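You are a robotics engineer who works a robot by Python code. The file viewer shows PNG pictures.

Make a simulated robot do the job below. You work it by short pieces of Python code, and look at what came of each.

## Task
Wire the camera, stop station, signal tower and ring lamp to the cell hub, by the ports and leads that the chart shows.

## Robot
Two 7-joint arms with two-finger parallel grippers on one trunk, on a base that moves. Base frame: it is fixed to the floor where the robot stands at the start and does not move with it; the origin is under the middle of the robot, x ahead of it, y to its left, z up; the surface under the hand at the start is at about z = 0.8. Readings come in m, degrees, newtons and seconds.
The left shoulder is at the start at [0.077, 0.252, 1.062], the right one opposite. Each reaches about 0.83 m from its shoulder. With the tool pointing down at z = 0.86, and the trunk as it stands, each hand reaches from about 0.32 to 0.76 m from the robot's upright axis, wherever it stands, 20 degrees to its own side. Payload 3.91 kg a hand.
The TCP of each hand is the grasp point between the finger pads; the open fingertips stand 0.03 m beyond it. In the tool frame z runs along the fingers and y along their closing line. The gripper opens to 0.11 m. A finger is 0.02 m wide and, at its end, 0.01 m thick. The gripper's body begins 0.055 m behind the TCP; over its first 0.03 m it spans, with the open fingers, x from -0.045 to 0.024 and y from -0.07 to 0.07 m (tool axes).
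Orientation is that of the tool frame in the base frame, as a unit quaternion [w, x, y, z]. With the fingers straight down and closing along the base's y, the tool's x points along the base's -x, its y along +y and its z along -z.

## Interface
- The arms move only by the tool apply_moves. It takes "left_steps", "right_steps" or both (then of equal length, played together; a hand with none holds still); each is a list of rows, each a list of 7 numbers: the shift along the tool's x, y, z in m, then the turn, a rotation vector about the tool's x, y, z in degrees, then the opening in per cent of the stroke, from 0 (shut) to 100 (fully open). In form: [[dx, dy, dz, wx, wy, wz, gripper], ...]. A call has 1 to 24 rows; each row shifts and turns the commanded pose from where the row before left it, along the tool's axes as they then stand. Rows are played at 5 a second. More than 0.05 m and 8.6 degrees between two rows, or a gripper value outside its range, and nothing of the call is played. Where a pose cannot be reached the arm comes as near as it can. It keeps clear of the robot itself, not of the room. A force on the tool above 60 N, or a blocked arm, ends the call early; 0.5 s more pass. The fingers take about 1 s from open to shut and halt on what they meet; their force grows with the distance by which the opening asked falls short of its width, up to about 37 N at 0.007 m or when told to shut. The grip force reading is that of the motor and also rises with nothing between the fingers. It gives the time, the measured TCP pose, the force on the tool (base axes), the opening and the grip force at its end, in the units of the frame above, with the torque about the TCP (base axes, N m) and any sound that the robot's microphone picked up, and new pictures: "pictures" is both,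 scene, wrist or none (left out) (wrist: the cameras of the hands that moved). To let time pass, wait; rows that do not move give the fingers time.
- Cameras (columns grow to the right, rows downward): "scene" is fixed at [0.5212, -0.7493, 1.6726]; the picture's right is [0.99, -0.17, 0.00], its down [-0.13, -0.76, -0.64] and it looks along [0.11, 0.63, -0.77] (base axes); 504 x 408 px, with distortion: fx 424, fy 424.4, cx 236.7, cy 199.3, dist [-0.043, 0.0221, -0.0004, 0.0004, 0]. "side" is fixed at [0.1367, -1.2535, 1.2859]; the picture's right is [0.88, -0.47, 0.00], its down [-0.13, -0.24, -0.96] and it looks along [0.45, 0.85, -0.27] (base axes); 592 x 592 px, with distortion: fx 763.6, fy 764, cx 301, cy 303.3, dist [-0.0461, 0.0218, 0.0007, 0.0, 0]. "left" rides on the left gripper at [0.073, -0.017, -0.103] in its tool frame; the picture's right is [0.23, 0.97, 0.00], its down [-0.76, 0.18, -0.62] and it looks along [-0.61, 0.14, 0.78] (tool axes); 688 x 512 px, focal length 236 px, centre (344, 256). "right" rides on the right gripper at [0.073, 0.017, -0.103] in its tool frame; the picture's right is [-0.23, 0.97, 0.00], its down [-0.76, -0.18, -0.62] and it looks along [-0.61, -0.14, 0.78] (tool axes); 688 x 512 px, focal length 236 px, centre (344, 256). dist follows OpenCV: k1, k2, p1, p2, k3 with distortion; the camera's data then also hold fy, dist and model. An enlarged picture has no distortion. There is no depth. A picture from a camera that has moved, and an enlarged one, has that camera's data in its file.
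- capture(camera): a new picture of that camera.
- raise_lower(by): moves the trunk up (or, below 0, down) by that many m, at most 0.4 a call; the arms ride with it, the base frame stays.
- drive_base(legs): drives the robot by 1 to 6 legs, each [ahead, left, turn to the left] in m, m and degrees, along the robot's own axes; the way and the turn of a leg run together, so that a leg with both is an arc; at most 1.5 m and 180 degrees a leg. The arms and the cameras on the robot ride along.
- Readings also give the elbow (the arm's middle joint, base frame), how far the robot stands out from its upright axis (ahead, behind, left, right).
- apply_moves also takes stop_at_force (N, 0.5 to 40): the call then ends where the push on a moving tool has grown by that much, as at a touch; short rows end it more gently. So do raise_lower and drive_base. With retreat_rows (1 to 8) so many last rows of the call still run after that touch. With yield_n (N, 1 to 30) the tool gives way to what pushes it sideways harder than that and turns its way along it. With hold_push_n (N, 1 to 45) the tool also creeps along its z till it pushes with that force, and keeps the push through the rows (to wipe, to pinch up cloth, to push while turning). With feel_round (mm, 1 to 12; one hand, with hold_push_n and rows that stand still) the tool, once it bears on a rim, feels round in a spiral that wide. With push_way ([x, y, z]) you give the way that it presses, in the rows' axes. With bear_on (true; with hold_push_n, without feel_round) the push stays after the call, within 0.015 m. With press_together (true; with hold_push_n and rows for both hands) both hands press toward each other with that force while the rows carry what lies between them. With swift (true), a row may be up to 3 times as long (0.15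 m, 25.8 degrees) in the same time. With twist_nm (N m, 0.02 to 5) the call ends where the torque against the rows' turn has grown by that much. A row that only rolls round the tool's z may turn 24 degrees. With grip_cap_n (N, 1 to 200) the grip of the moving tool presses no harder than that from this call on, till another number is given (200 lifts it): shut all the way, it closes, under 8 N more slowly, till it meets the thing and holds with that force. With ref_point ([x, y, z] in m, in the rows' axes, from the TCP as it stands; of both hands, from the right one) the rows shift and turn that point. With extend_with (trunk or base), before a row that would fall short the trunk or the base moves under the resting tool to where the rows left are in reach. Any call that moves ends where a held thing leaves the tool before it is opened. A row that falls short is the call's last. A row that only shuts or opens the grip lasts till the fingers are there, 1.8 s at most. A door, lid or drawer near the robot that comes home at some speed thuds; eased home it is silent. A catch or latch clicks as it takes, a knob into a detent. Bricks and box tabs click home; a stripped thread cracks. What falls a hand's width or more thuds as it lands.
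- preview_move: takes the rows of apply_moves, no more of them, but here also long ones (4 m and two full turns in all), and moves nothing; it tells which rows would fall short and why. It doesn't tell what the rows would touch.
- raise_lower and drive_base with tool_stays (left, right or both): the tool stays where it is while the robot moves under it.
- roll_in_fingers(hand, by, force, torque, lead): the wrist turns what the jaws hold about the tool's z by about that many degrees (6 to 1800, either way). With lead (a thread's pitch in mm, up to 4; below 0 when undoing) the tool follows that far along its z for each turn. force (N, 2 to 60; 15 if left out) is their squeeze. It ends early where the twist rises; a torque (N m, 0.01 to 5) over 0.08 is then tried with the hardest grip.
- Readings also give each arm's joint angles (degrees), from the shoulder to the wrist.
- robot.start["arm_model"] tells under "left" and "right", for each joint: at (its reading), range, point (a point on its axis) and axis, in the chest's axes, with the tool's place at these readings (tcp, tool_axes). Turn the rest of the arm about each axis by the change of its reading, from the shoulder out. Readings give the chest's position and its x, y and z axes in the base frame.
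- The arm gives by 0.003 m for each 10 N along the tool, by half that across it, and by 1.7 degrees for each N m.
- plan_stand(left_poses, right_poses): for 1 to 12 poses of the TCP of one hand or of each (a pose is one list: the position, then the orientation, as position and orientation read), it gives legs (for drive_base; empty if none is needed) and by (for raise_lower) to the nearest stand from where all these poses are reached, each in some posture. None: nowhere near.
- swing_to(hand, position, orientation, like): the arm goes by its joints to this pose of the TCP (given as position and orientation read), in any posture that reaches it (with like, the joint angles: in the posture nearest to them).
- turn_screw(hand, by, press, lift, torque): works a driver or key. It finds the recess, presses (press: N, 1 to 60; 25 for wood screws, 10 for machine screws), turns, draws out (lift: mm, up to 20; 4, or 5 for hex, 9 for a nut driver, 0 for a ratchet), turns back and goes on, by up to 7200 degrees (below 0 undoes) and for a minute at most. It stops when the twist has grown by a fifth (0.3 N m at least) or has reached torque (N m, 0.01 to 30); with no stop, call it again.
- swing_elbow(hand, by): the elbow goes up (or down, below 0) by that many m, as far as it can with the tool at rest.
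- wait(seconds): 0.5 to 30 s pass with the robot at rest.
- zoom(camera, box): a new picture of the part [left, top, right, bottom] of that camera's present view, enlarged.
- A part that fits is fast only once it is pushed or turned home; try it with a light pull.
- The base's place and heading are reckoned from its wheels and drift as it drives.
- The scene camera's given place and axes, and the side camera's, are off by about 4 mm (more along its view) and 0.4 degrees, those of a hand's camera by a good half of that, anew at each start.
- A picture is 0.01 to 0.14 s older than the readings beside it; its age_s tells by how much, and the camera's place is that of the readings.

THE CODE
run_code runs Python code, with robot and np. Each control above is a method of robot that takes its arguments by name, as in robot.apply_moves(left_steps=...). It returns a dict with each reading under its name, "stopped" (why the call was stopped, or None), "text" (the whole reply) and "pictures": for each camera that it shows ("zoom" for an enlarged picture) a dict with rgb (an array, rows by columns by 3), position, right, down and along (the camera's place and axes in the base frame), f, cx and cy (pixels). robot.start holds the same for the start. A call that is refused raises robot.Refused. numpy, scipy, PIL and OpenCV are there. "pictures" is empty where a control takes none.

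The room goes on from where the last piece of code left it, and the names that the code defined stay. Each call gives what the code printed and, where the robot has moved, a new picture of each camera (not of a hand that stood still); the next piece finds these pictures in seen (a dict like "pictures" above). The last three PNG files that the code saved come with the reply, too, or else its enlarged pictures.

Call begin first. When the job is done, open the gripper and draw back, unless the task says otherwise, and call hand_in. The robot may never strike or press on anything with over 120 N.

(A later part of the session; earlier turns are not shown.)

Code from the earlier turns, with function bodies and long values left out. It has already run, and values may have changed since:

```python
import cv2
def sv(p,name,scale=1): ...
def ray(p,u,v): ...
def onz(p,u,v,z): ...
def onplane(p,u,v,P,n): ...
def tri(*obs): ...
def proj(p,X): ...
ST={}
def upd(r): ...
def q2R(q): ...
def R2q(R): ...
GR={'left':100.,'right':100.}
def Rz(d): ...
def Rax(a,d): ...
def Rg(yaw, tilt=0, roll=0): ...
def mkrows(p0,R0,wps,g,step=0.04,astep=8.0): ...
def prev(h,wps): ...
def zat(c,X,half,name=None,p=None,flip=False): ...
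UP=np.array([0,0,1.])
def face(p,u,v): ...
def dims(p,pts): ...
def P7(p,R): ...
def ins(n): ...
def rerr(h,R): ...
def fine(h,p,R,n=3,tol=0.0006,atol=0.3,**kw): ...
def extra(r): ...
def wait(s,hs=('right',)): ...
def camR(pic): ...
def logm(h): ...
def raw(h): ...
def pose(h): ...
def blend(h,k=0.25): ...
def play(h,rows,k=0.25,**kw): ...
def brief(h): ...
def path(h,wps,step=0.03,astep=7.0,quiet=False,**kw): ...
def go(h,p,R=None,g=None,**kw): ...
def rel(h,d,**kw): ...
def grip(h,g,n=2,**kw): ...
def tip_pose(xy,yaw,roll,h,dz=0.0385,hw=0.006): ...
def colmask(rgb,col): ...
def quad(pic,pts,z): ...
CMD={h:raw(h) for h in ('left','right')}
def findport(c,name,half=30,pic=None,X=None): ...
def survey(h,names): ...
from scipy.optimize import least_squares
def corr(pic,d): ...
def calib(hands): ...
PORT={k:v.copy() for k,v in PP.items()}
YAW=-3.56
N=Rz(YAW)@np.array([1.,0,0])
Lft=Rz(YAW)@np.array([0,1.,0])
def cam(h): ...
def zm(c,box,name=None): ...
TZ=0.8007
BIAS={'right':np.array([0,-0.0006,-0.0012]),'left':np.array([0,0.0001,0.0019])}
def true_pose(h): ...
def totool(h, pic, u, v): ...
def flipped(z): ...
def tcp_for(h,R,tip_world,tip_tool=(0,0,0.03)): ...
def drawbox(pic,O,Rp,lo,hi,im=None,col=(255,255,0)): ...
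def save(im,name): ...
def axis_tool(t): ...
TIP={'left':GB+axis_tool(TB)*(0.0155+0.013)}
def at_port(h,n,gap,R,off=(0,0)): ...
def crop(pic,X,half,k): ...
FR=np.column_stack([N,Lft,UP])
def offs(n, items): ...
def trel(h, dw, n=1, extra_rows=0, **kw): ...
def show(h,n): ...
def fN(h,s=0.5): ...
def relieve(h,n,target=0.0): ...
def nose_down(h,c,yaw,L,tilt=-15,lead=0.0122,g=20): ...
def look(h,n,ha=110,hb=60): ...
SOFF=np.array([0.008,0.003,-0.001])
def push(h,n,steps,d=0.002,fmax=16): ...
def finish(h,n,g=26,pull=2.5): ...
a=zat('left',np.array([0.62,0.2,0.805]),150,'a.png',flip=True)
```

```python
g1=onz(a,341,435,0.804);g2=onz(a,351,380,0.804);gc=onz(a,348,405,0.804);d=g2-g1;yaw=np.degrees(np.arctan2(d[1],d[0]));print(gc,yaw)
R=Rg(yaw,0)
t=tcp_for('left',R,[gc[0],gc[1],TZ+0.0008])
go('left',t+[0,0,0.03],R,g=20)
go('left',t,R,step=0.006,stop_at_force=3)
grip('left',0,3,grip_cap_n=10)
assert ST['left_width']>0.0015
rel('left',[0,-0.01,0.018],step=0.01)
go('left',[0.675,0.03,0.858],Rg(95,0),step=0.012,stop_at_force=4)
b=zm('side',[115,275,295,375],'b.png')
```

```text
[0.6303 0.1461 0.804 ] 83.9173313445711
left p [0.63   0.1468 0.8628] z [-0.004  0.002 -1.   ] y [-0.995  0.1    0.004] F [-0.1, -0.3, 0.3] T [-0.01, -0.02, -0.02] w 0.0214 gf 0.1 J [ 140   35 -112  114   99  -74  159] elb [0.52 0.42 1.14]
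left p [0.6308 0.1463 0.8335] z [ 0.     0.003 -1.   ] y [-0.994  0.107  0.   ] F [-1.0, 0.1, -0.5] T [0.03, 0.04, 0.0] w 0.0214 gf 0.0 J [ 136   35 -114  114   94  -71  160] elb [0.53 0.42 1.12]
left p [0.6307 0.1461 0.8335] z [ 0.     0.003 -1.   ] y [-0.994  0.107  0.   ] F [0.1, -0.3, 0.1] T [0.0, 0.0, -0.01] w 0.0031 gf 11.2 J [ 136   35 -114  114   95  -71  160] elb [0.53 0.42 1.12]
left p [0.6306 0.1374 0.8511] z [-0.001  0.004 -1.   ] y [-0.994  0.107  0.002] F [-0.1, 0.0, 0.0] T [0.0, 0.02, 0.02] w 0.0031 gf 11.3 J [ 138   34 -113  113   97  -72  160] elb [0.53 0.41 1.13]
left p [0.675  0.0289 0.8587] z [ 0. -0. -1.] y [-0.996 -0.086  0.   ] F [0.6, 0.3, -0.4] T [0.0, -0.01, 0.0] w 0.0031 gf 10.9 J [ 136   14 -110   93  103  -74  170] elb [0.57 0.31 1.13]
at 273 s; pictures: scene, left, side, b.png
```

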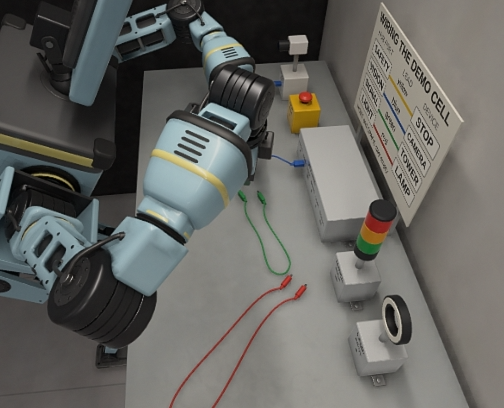

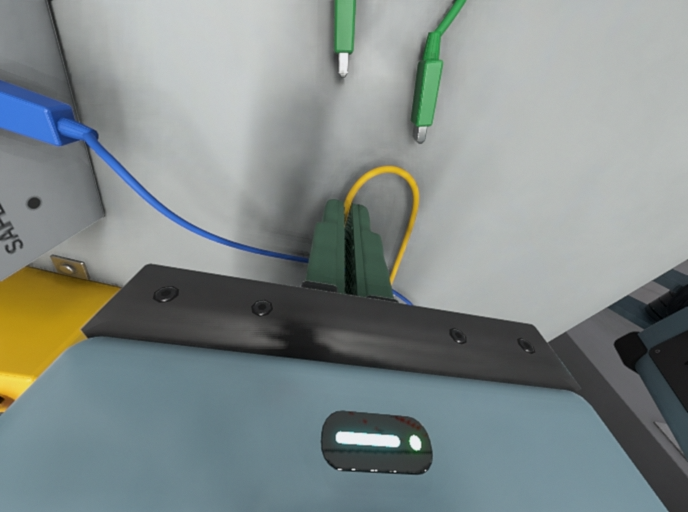

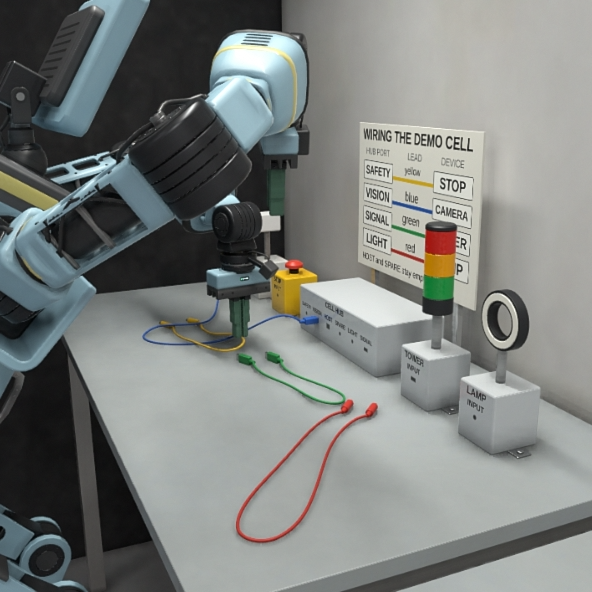

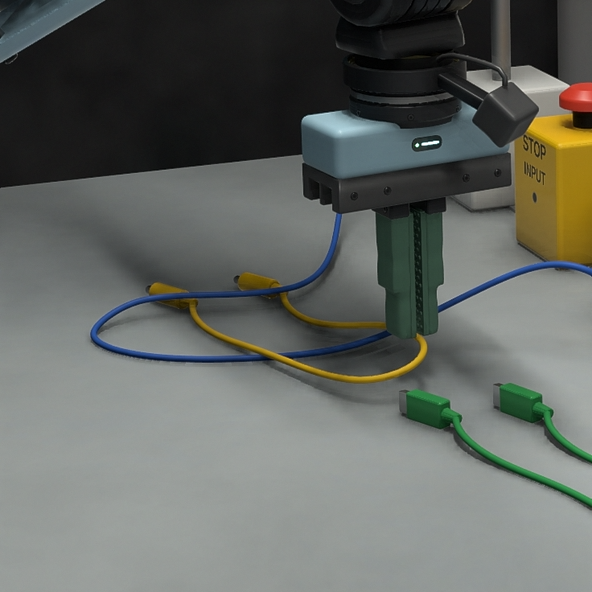

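```python
go('left',[0.685,-0.025,0.87],Rg(88,0),step=0.01,stop_at_force=4)
b=zm('side',[115,275,295,375],'b.png')
```

```text
left p [ 0.6856 -0.025   0.8701] z [-0.    -0.003 -1.   ] y [-1.     0.031 -0.   ] F [-0.4, 0.3, -0.3] T [0.05, -0.01, 0.03] w 0.0031 gf 10.9 J [ 134    6 -106   83  104  -77  162] elb [0.58 0.25 1.12]
at 276 s; pictures: scene, left, side, b.png
```

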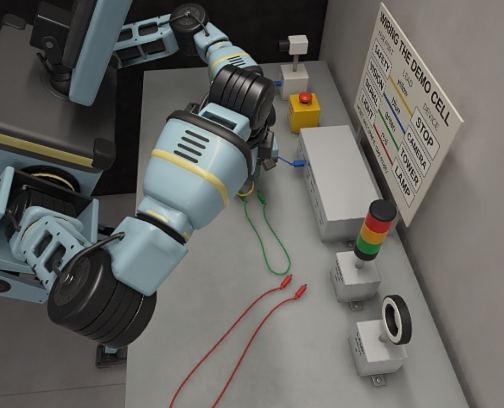

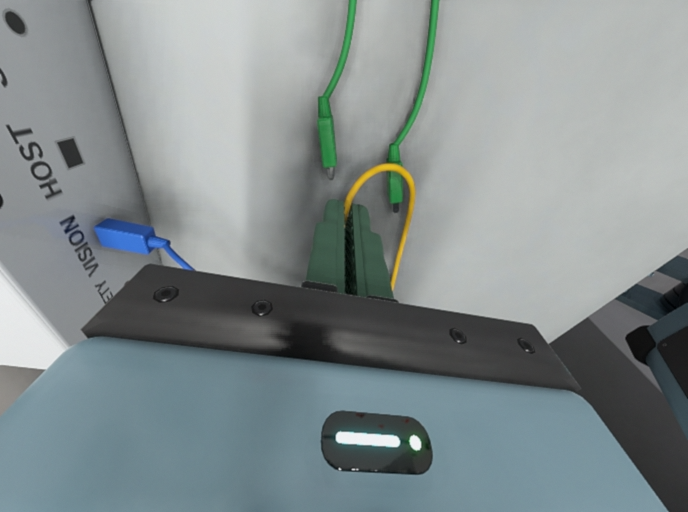

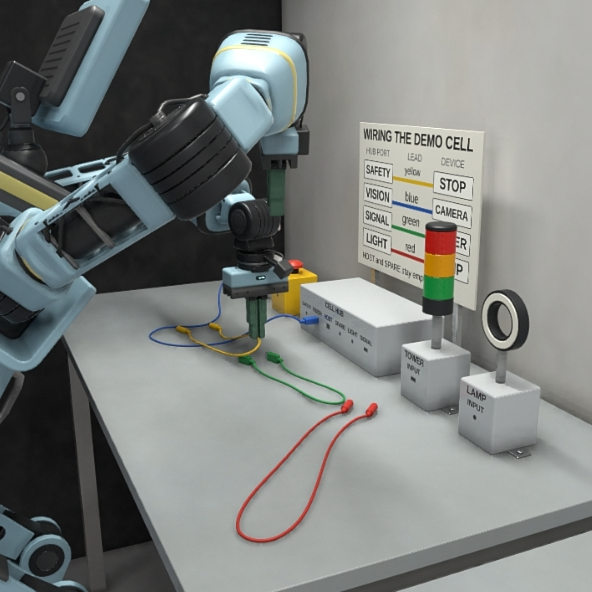

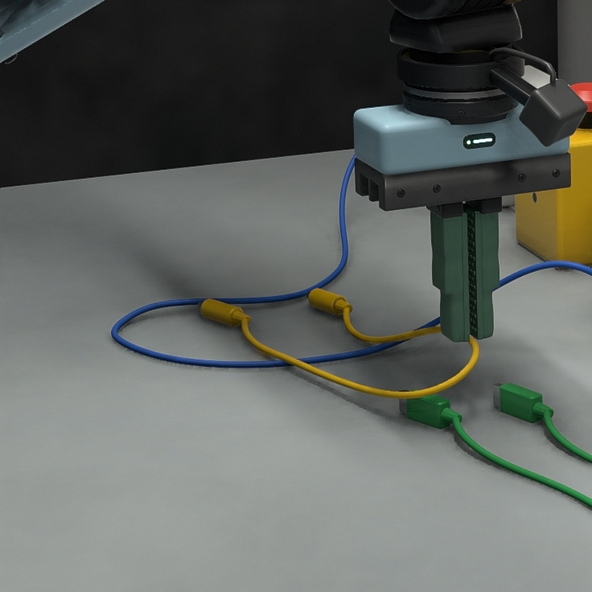

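```python
path('left',[([0.64,-0.04,0.878],Rg(80,0)),([0.565,-0.025,0.87],Rg(60,0)),([0.555,-0.02,0.836],Rg(58,0))],step=0.012,stop_at_force=4)
grip('left',18,3)
rel('left',[0,0,0.06])
go('left',[0.63,0.15,0.93],Rg(75,15),g=24)
a=zat('left',np.array([0.62,0.16,0.805]),90,'a.png',flip=True)
b=zm('side',[115,275,295,375],'b.png')
```

```text
left p [ 0.5539 -0.0198  0.8358] z [-0.002  0.003 -1.   ] y [-0.849  0.528  0.003] F [-0.6, -0.6, -0.7] T [-0.05, 0.02, -0.02] w 0.0031 gf 11.7 J [ 135    8 -108  111   97  -70  158] elb [0.57 0.27 1.13]
left p [ 0.5539 -0.0198  0.8358] z [-0.003  0.001 -1.   ] y [-0.846  0.534  0.003] F [0.8, -0.5, 0.0] T [0.01, -0.03, -0.01] w 0.0201 gf 0.0 J [ 135    8 -108  111   97  -71  157] elb [0.57 0.27 1.13]
left p [ 0.5545 -0.0207  0.8968] z [-0.003  0.001 -1.   ] y [-0.846  0.534  0.003] F [0.0, 0.1, 0.7] T [-0.02, -0.01, 0.0] w 0.0201 gf 0.0 J [ 140   10 -102  111  104  -76  155] elb [0.56 0.28 1.16]
left p [0.631  0.1504 0.9295] z [ 0.065  0.247 -0.967] y [-0.966  0.259  0.001] F [-0.1, 0.4, 1.0] T [0.04, 0.01, 0.03] w 0.0262 gf 0.2 J [ 148   29 -112  113  102  -87  153] elb [0.52 0.39 1.19]
at 287 s; pictures: scene, left, side, a.png, b.png
```

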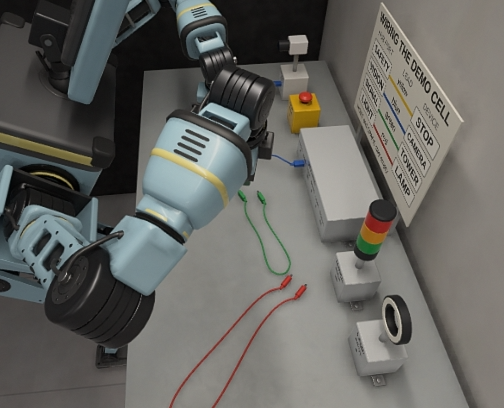

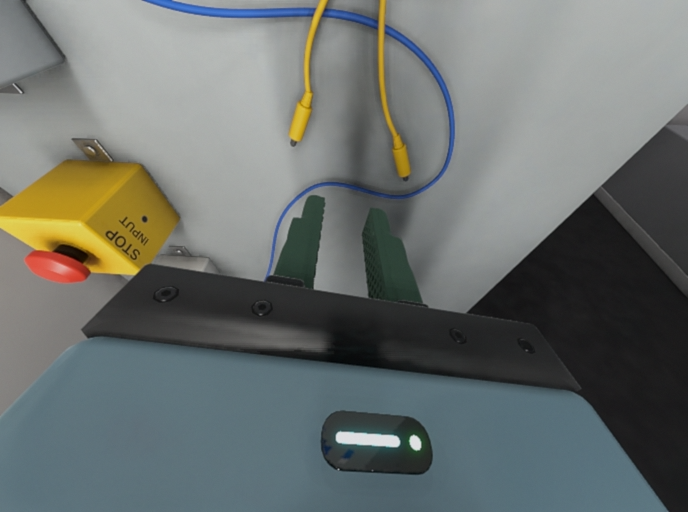

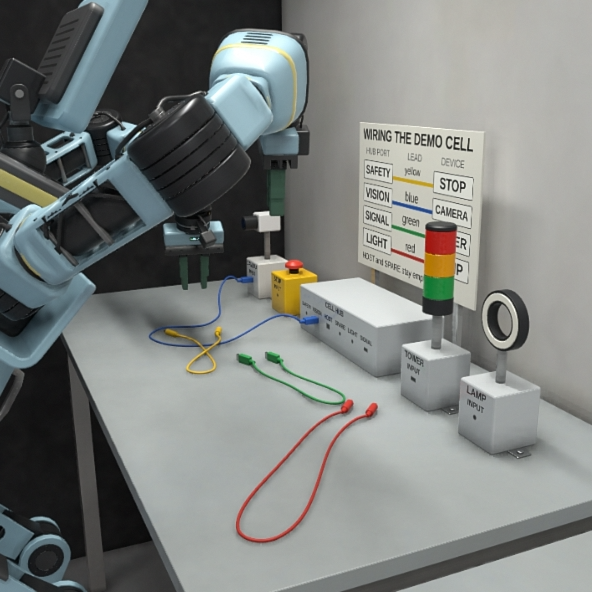

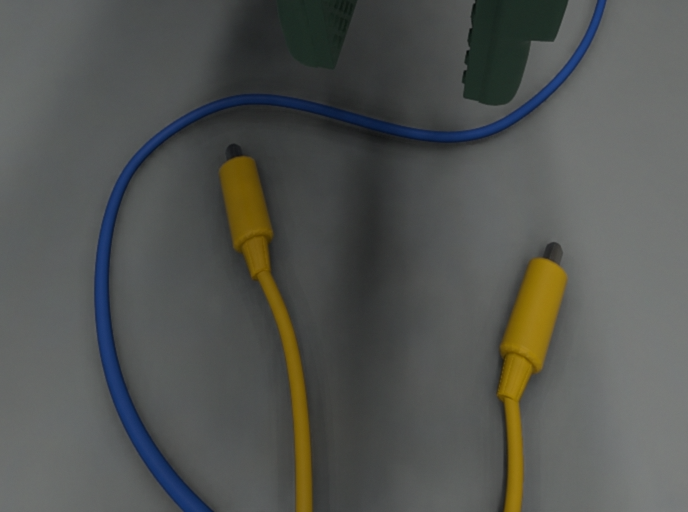

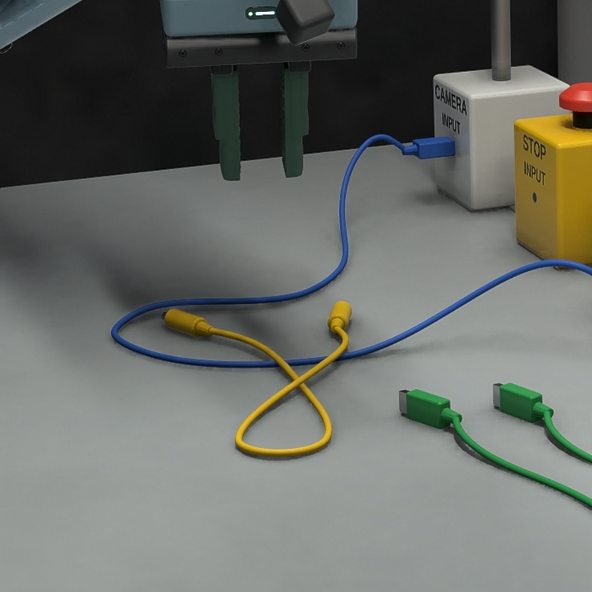

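```python
def rod(pic,tip,rear,z):
    A_=onz(pic,*tip,z);B_=onz(pic,*rear,z);d=A_-B_;yaw=np.degrees(np.arctan2(d[1],d[0]));print('front',A_,'rear',B_,'len',np.linalg.norm(d).round(4),'yaw',yaw.round(1));return A_,B_,yaw
A_,B_,yaw=rod(a,(548,267),(520,360),TZ+0.006)
rod(a,(237,164),(253,240),TZ+0.006)
TR=18
c=(A_+B_)/2
R=Rg(yaw,TR)
go('left',tcp_for('left',R,c+[0,0,0.035]),R,g=26)
a=zat('left',c,45,'a.png',flip=True)
b=zat('side',c+SOFF,40,'b.png')
```

```text
front [0.6819 0.1546 0.8067] rear [0.6689 0.1295 0.8067] len 0.0283 yaw 62.6
front [0.5832 0.1906 0.8067] rear [0.5922 0.1641 0.8067] len 0.028 yaw 108.9
left p [0.6708 0.134  0.8739] z [ 0.141  0.274 -0.951] y [-0.889  0.458 -0.   ] F [-0.2, -0.4, -1.5] T [0.0, -0.01, 0.0] w 0.0293 gf 0.1 J [ 141   23 -115  106   91  -84  142] elb [0.55 0.36 1.16]
at 288 s; pictures: scene, left, side, a.png, b.png
```

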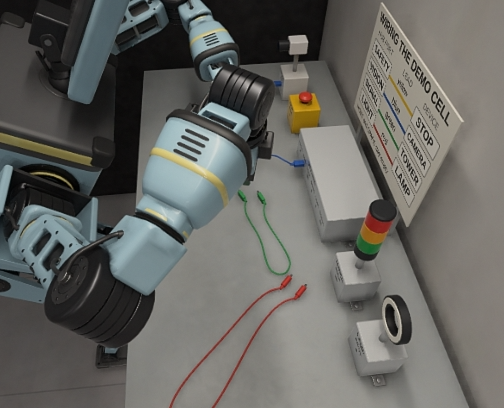

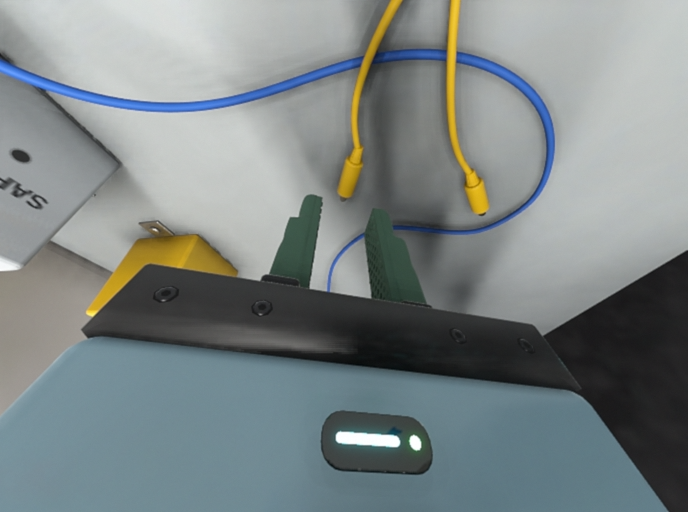

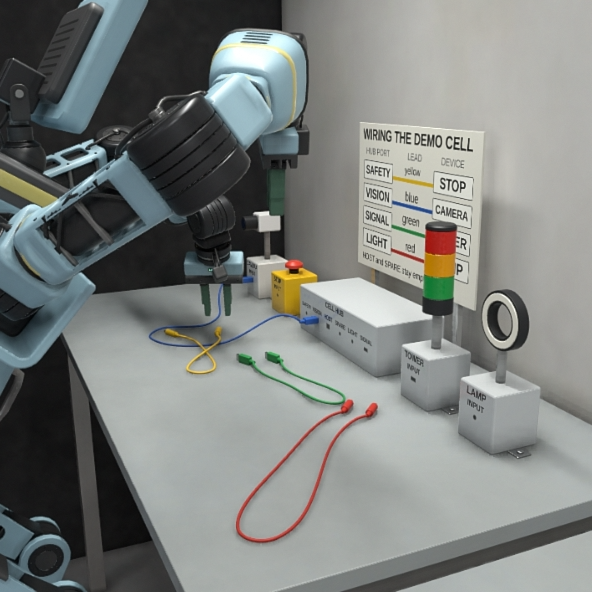

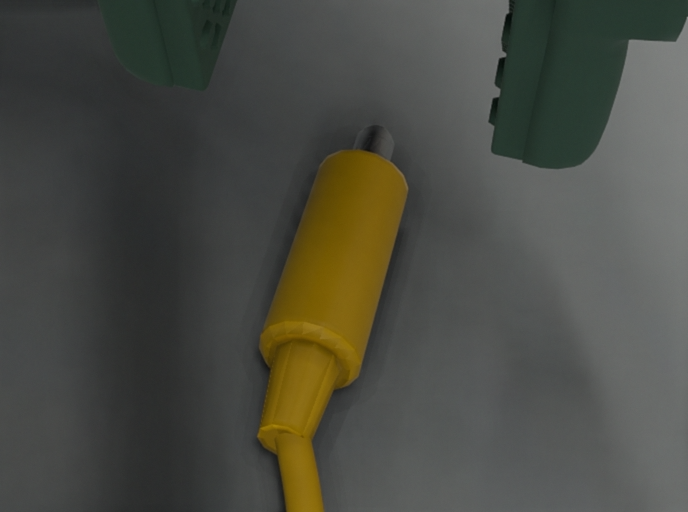

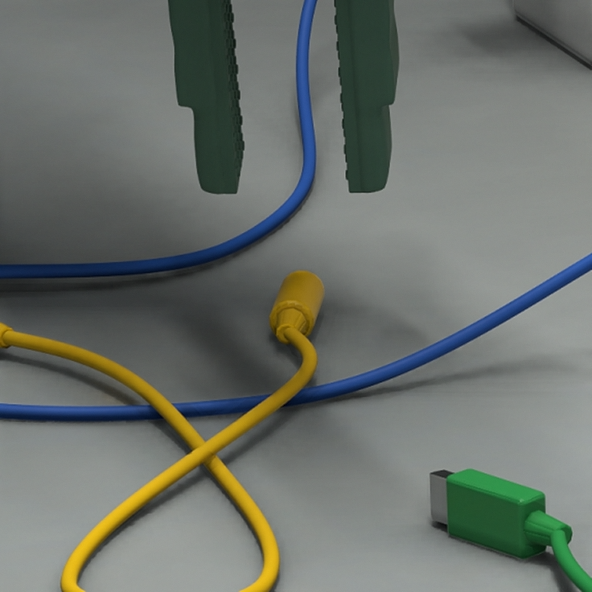

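```python
print('dia',np.linalg.norm(onz(a,321,167,TZ+.006)-onz(a,408,188,TZ+.006)))
for q in [(206,90),(492,152)]:
    o,d=totool('left',a,*q); print(o+d*(0.03-o[2])/d[2])
A_,B_,yaw=rod(a,(364.5,177.5),(310.5,353),TZ+0.006)
print('pin tip',np.linalg.norm(onz(a,376,133,TZ+.006)-A_))
def barrel_down(h,A_,yaw,back=0.014,g=26,zt=0.0042):
    ax=Rz(yaw)@np.array([1.,0,0]);R=Rg(yaw,TR);w=A_-ax*back;w[2]=TZ+zt
    t=tcp_for(h,R,w); go(h,t+[0,0,0.015],R,g=g); r=go(h,t,R,step=0.004,stop_at_force=3); return ax
ax=barrel_down('left',A_,yaw)
a=zat('left',(A_+B_)/2,45,'a.png',flip=True)
b=zat('side',(A_+B_)/2+SOFF,40,'b.png')
```

```text
dia 0.011796489092358003
[0.0092 0.0147 0.03  ]
[ 0.0093 -0.0162  0.03  ]
front [0.6814 0.1532 0.8067] rear [0.6687 0.1294 0.8067] len 0.0269 yaw 61.8
pin tip 0.008018197570297545
left p [0.6701 0.1323 0.8512] z [ 0.145  0.273 -0.951] y [-0.881  0.473  0.001] F [-0.1, -0.4, -0.6] T [-0.03, 0.0, -0.02] w 0.0293 gf 0.0 J [ 140   22 -117  106   90  -81  143] elb [0.55 0.35 1.15]
left p [0.6713 0.1317 0.8346] z [ 0.144  0.272 -0.951] y [-0.88   0.474  0.003] F [0.3, -0.3, -0.5] T [0.0, -0.02, -0.04] w 0.0293 gf 0.1 J [ 138   22 -118  106   88  -80  143] elb [0.56 0.35 1.14]
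at 290 s; pictures: scene, left, side, a.png, b.png
```

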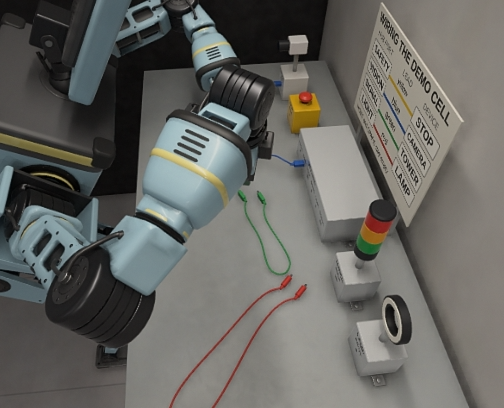

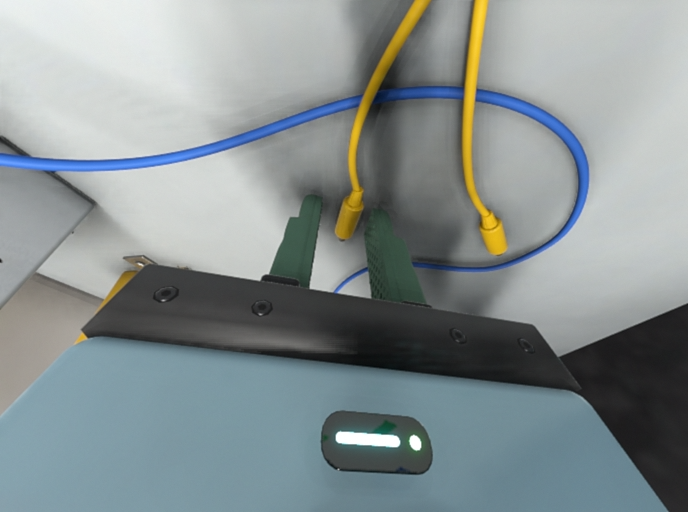

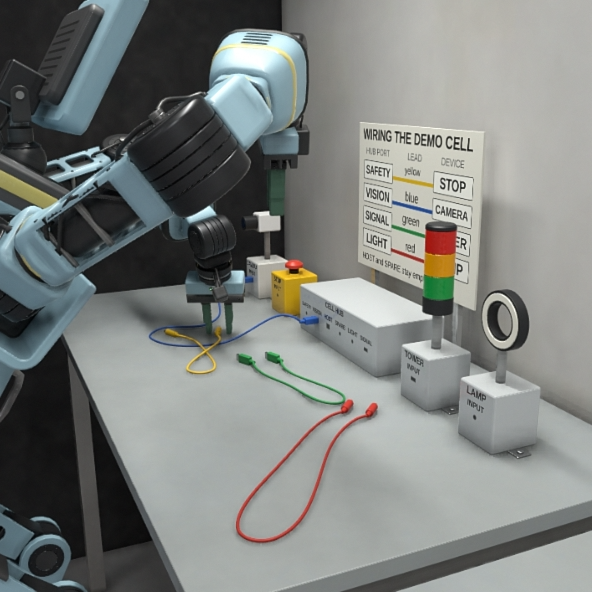

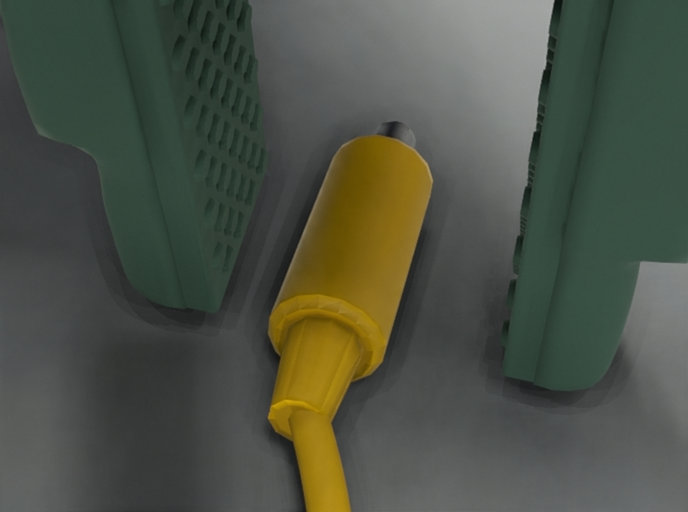

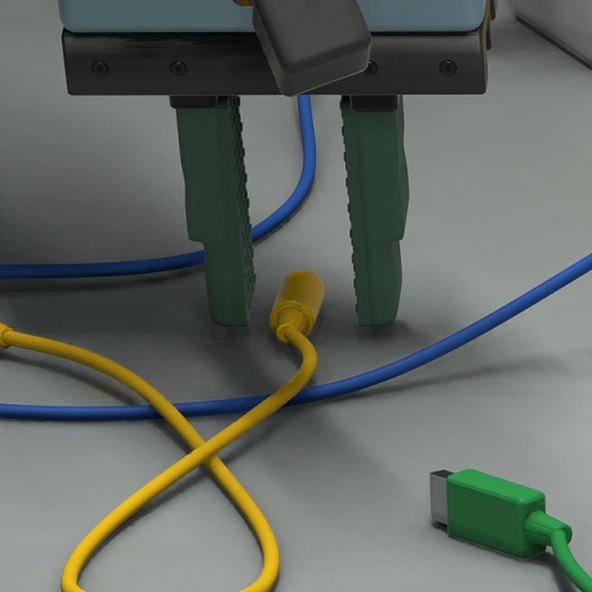

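```python
p,R=pose('left'); trel('left',R[:,1]*0.002,1,1)
r=trel('left',[0,0,-0.004],4,2,stop_at_force=2); brief('left')
if r['stopped']: trel('left',[0,0,0.0004],1,1)
grip('left',0,4,grip_cap_n=200)
a=zat('left',(A_+B_)/2,45,'a.png',flip=True)
pA,RA=true_pose('left'); T_=RA.T@(A_+ax*0.0095-pA); T_[1]=0; TIP['left']=T_; print(T_)
rel('left',[0,0,0.04],step=0.01)
b=zat('left',(A_+B_)/2+[0,0,0.04],45,'b.png',flip=True)
```

```text
left p [0.6698 0.133  0.8321] z [ 0.145  0.273 -0.951] y [-0.881  0.473  0.001] F [1.4, 0.1, 1.0] T [0.01, -0.01, 0.02] w 0.0293 gf 0.1 J [ 138   22 -118  106   87  -80  144] elb [0.56 0.35 1.14]
left p [0.6696 0.1328 0.8321] z [ 0.145  0.273 -0.951] y [-0.881  0.473  0.001] F [-1.1, 0.7, 2.1] T [0.0, 0.03, 0.0] w 0.011 gf 37.2 J [ 138   22 -118  106   87  -80  144] elb [0.56 0.35 1.14]
[-0.0242  0.      0.0316]
left p [0.6692 0.1322 0.8717] z [ 0.145  0.273 -0.951] y [-0.881  0.473  0.001] F [-0.3, 0.1, -0.2] T [0.02, 0.0, -0.03] w 0.011 gf 37.5 J [ 142   23 -116  107   92  -82  142] elb [0.55 0.35 1.16]
at 295 s; pictures: scene, left, side, a.png, b.png
```

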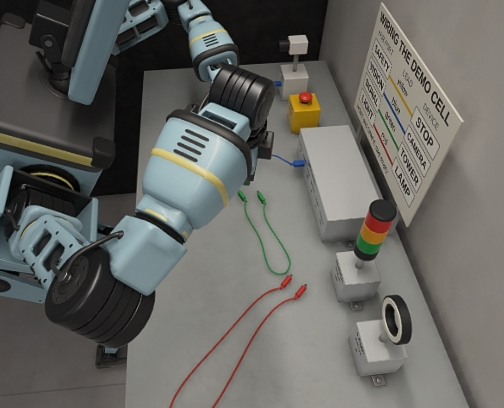

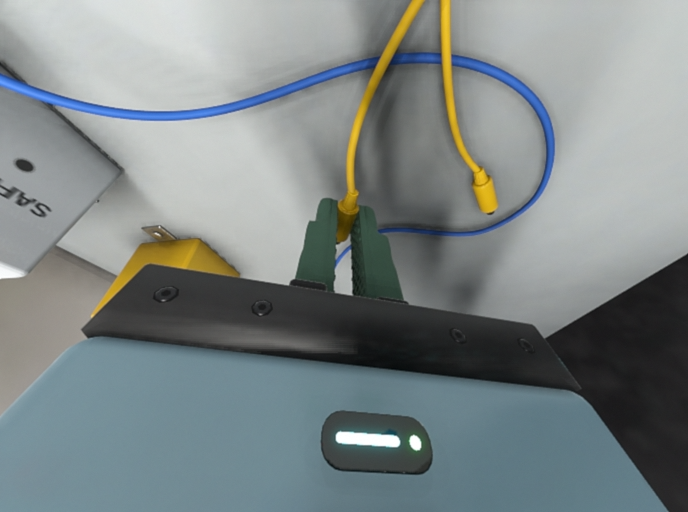

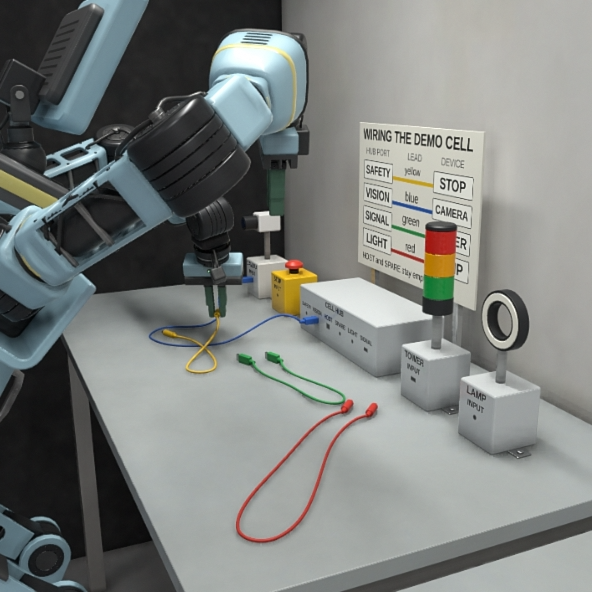

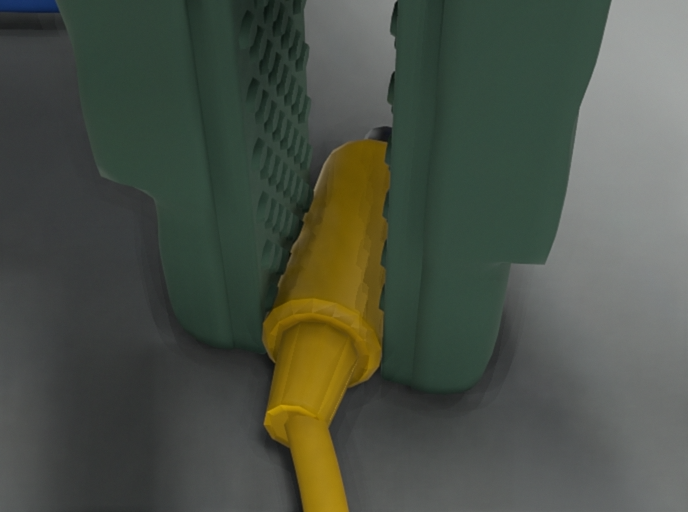

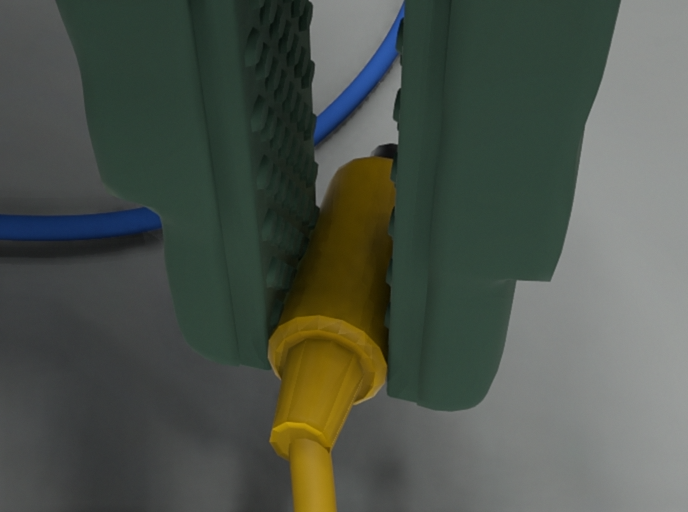

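```python
RR=Rg(YAW,TR)
path('left',[([0.70,0.13,0.92],Rg(35,TR)),(at_port('left','SAFETY',0.03,RR)+[0,0,0.05],RR),(at_port('left','SAFETY',0.015,RR),RR)],step=0.015,astep=5)
go('left',at_port('left','SAFETY',0.005,RR,(0.0005,0.0005)),RR,step=0.004,stop_at_force=3)
a2,b2=look('left','SAFETY')
c=zat('side',PORT['SAFETY']+SOFF-N*0.01,45,'c.png')
```

```text
left p [0.7889 0.0685 0.8637] z [ 0.317 -0.02  -0.948] y [0.065 0.998 0.   ] F [0.0, -0.2, -0.7] T [0.02, 0.02, 0.03] w 0.011 gf 36.7 J [ 133   17 -110   84   85  -66   65] elb [0.57 0.32 1.12]
left p [0.7997 0.0679 0.8651] z [ 0.308 -0.016 -0.951] y [0.062 0.998 0.004] F [-0.2, 0.6, 0.0] T [0.01, 0.02, 0.0] w 0.011 gf 37.3 J [ 132   16 -109   80   86  -67   62] elb [0.57 0.32 1.12]
at 300 s; pictures: scene, left, side, a.png, b.png, c.png
```

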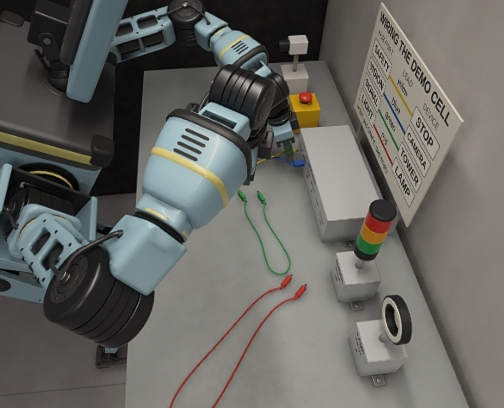

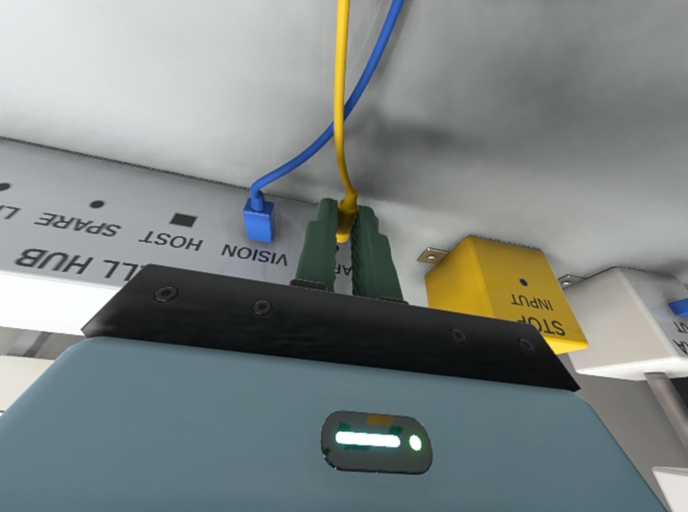

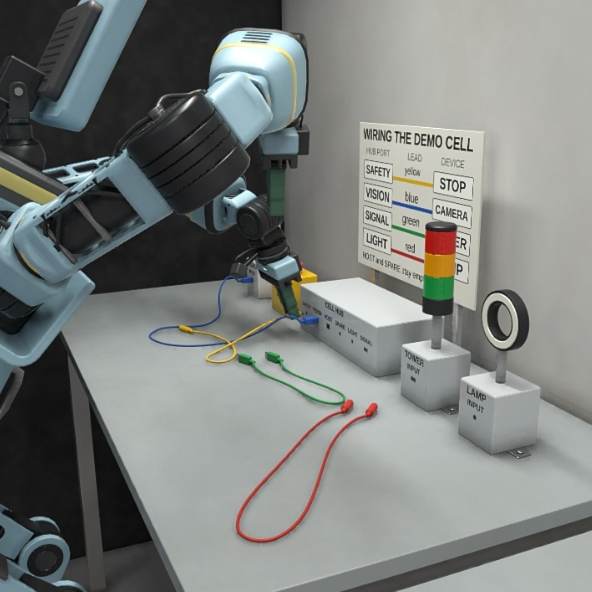

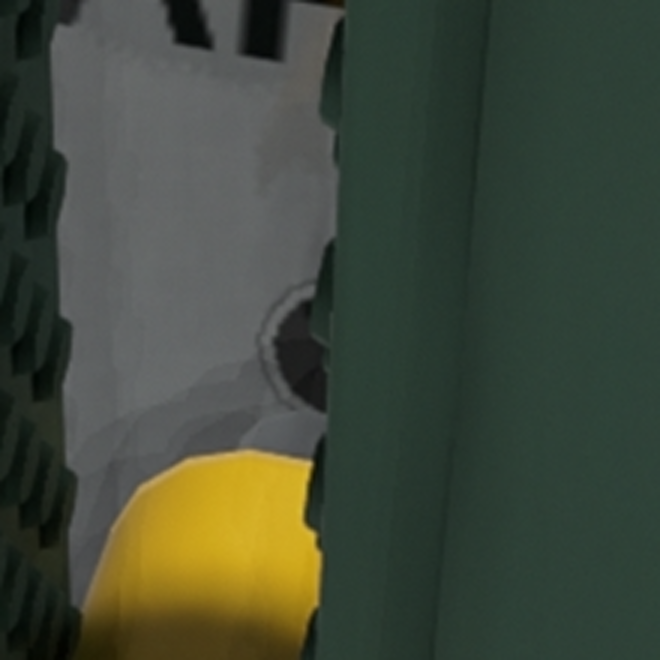

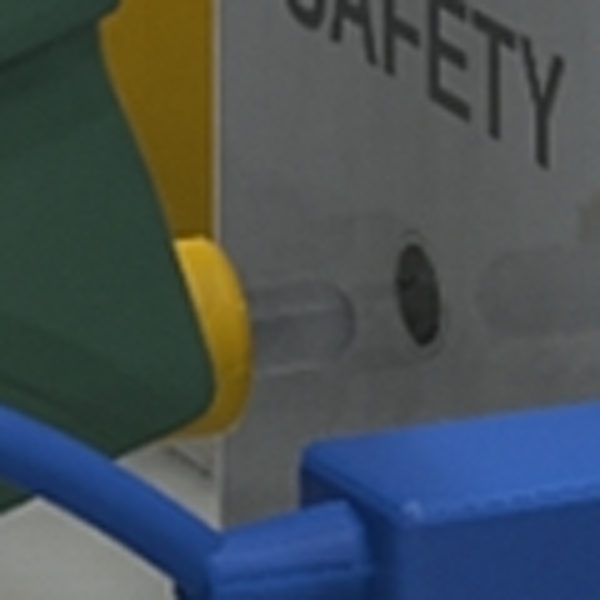

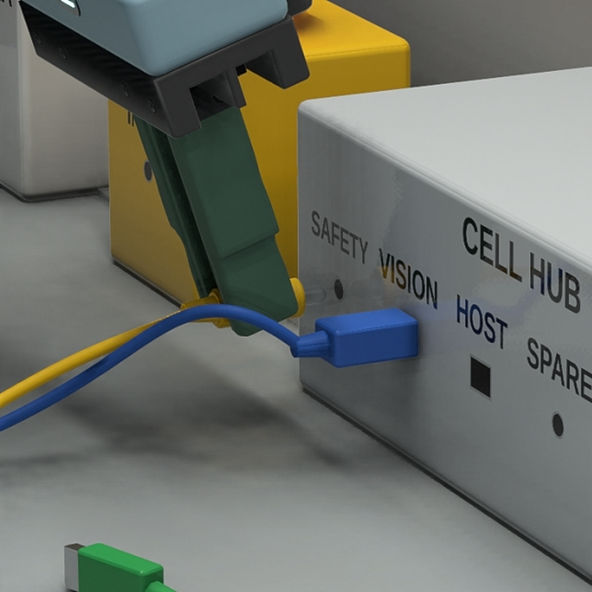

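```python
def circ(pic,C,r,n=180):
    t=np.linspace(0,2*np.pi,n); return np.array([proj(pic,C+r*(np.cos(k)*Lft+np.sin(k)*UP)) for k in t])
def dpoly(P,q):
    A=P[:-1];B=P[1:];d=B-A;t=np.clip(((q-A)*d).sum(1)/(d*d).sum(1),0,1);return np.min(np.linalg.norm(A+t[:,None]*d-q,axis=1))
def offs_round(n,items,x0=(-0.014,0,0),rp=0.0034,rb=0.0059):
    # items: (pic, socket rim pixels, plug front rim pixels)
    shifts=[]
    for pic,pp,qq in items:
        P=circ(pic,PORT[n],rp); pp=np.array(pp,float)
        if len(pp)==1: s=pp[0]-proj(pic,PORT[n])
        else: s=least_squares(lambda s:[dpoly(P+s,q) for q in pp]+list(s*0.01),np.zeros(2)+0.1).x
        shifts.append(s)
    def res(x):
        out=[]
        for (pic,pp,qq),s in zip(items,shifts):
            C=PORT[n]+FR@x; k=pic['f']/((C-pic['position'])@pic['along'])/1000
            if len(qq)==1: out+=list((proj(pic,C)+s-qq[0])/k*2)
            else: P=circ(pic,C,rb)+s; out+=[dpoly(P,np.array(q,float))/k for q in qq]
        return out
    s=least_squares(res,np.array(x0)+1e-4,x_scale=1e-3,diff_step=None);x=s.x
    print('shoulder offset mm',(x*1000).round(2),'res',np.round(s.fun,2),'shifts',np.round(shifts))
    for i,((pic,pp,qq),sft) in enumerate(zip(items,shifts)):
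        im=np.ascontiguousarray(pic['rgb'].copy())
        for C,r,col in((PORT[n],rp,(0,255,255)),(PORT[n]+FR@x,rb,(255,0,255)),(PORT[n]+FR@(x+[0.008,0,0]),0.00275,(0,255,0))):
            cv2.polylines(im,[((circ(pic,C,r)+sft)*16).astype(np.int32)],True,col,1,cv2.LINE_AA,4)
        save(im,'ab'[i]+'.png')
    return x
x=offs_round('SAFETY',[(a2,[(274,345),(281,321),(309,298),(283,378),(302,400),(322,411)],[(110,530),(137,487),(188,459),(248,451),(308,461)]),(b2,[(419,294)],[(210,337)])])
```

```text
shoulder offset mm [-13.63   1.16  -1.34] res [ 0.01  0.03  0.03  0.1   0.22  0.1  -0.15] shifts [[ 28.  24.]
 [145. -15.]]
at 300 s; pictures: a.png, b.png
```

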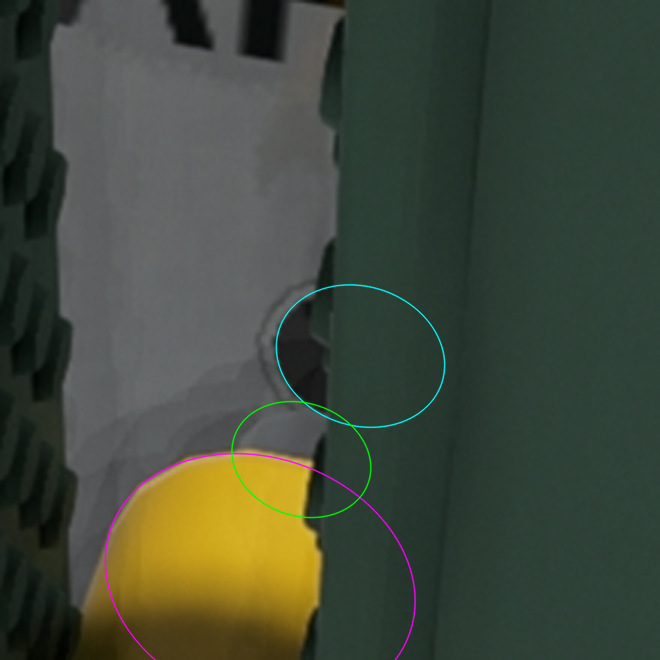

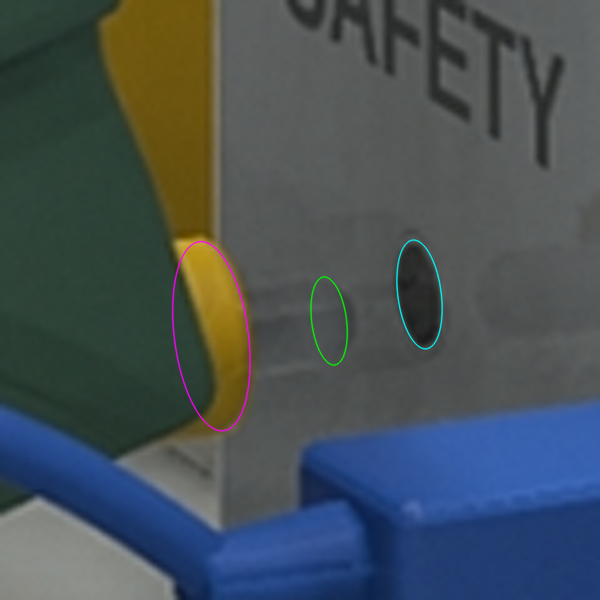

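```python
def turn_tip(h,axis,deg):
    p,R=pose(h); t=p+R@(BIAS[h]+TIP[h]); R2=Rax(axis,deg)@R; p2=t-R2@(BIAS[h]+TIP[h])
    rows=mkrows(p,R,[(p2,R2)],GR[h],0.01,1)+[[0,0,0,0,0,0,GR[h]]]; play(h,rows,k=0)
turn_tip('left',Lft,-1.5)
trel('left',-Lft*0.0011+UP*0.0016,1,2)
push('left','SAFETY',5,fmax=6)
a2,b2=look('left','SAFETY')
```

```text
tip mm (in,left,up) [-1.1 -0.7  3.4] F [ 0.9  0.1 -1.1] T [-0.03, 0.01, 0.02] w 0.011
  tip mm (in,left,up) [-0.2 -0.3  3.2] F [ 0.7 -0.5  0. ] T [0.04, 0.01, 0.04] w 0.011
  tip mm (in,left,up) [ 1.2 -0.8  2.5] F [-1.7  1.6 -1.7] T [0.05, 0.12, 0.05] w 0.011
  tip mm (in,left,up) [2.  0.1 3.3] F [-3.2  1.  -2.9] T [0.05, 0.15, 0.05] w 0.011
  tip mm (in,left,up) [2.  0.8 3.2] F [-5.6  2.5 -0.9] T [0.08, 0.16, 0.09] w 0.011
at 308 s; pictures: scene, left, side, a.png, b.png
```

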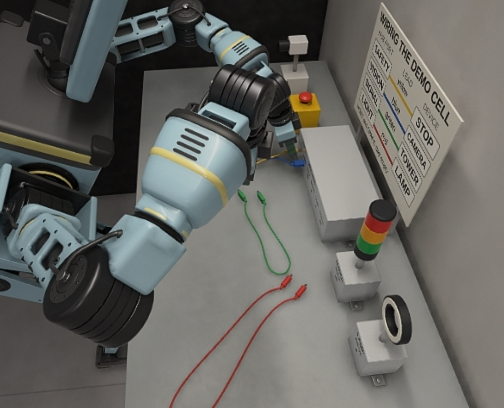

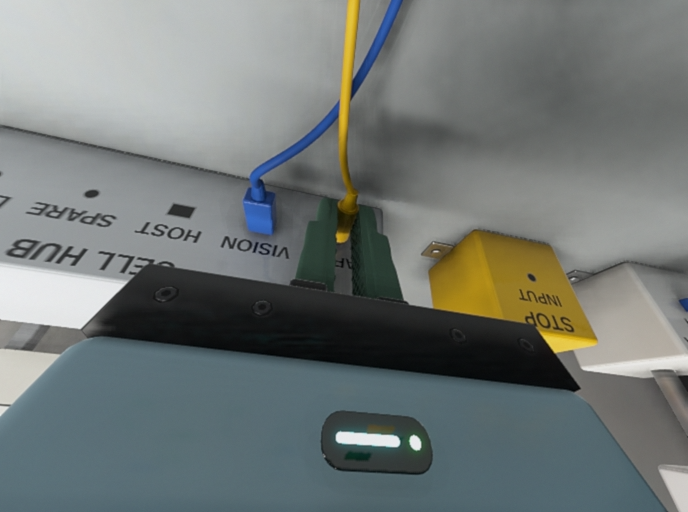

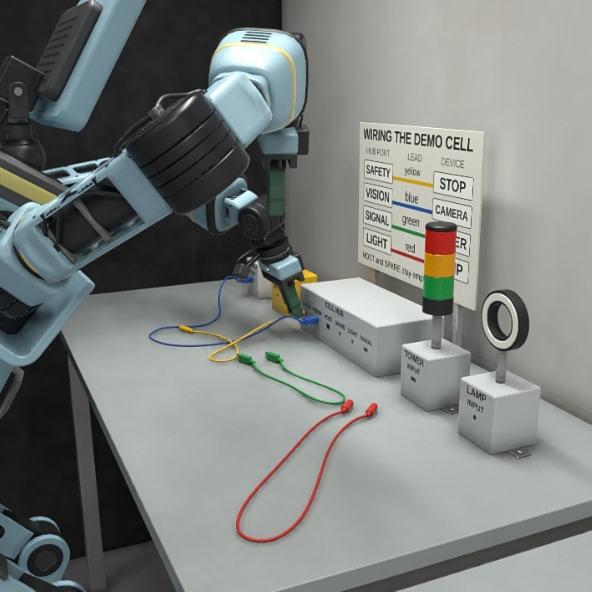

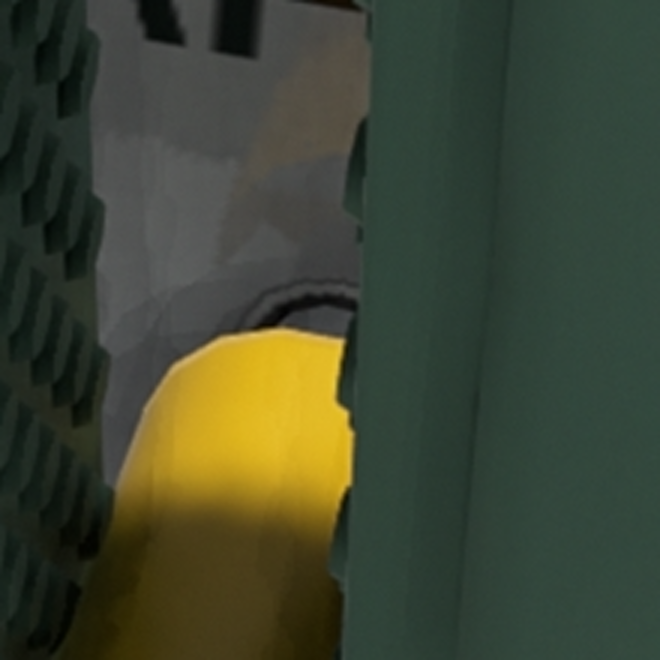

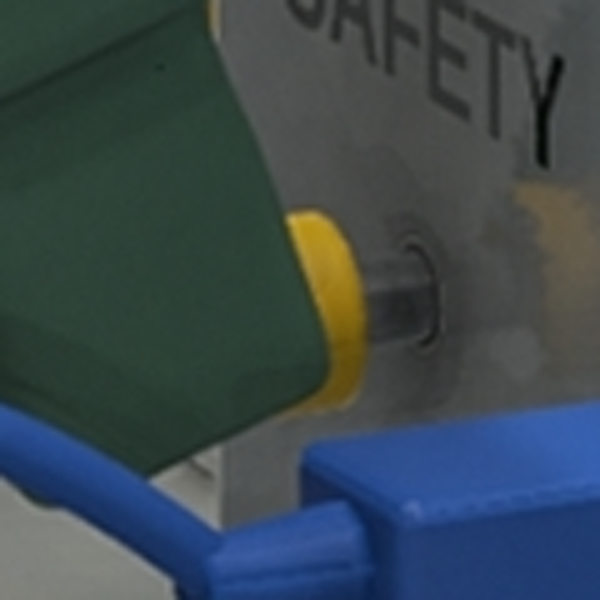

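```python
push('left','SAFETY',9,fmax=16)
a2,b2=look('left','SAFETY')
```

```text
tip mm (in,left,up) [ 4.7 -1.7  2. ] F [-7.4  3.1  0.5] T [0.07, 0.18, 0.09] w 0.011
  (pose differs from command by mm [-4.1  0.1 -0.1] deg 0.6 )
  tip mm (in,left,up) [ 4.8 -0.4  1.2] F [-10.5   1.6  -0.2] T [0.09, 0.22, 0.03] w 0.011
  tip mm (in,left,up) [5.  0.5 3.8] F [-11.2   1.4   0.7] T [0.09, 0.29, 0.08] w 0.011
  >> heard: snap
  tip mm (in,left,up) [8.7 0.1 2.9] F [-9.5  2.8 -0.6] T [0.07, 0.22, 0.12] w 0.011
  tip mm (in,left,up) [ 9.5 -0.3  1.5] F [-12.    3.5  -0.1] T [0.05, 0.29, 0.06] w 0.011
  tip mm (in,left,up) [ 9.5 -0.5  1.6] F [-15.4   1.5  -0.3] T [0.09, 0.39, 0.09] w 0.011
  (pose differs from command by mm [-4.9 -0.3  0.8] deg 0.8 )
  tip mm (in,left,up) [ 9.5 -0.4  1.5] F [-21.    1.6   0.1] T [0.08, 0.55, 0.06] w 0.011
at 318 s; pictures: scene, left, side, a.png, b.png
```

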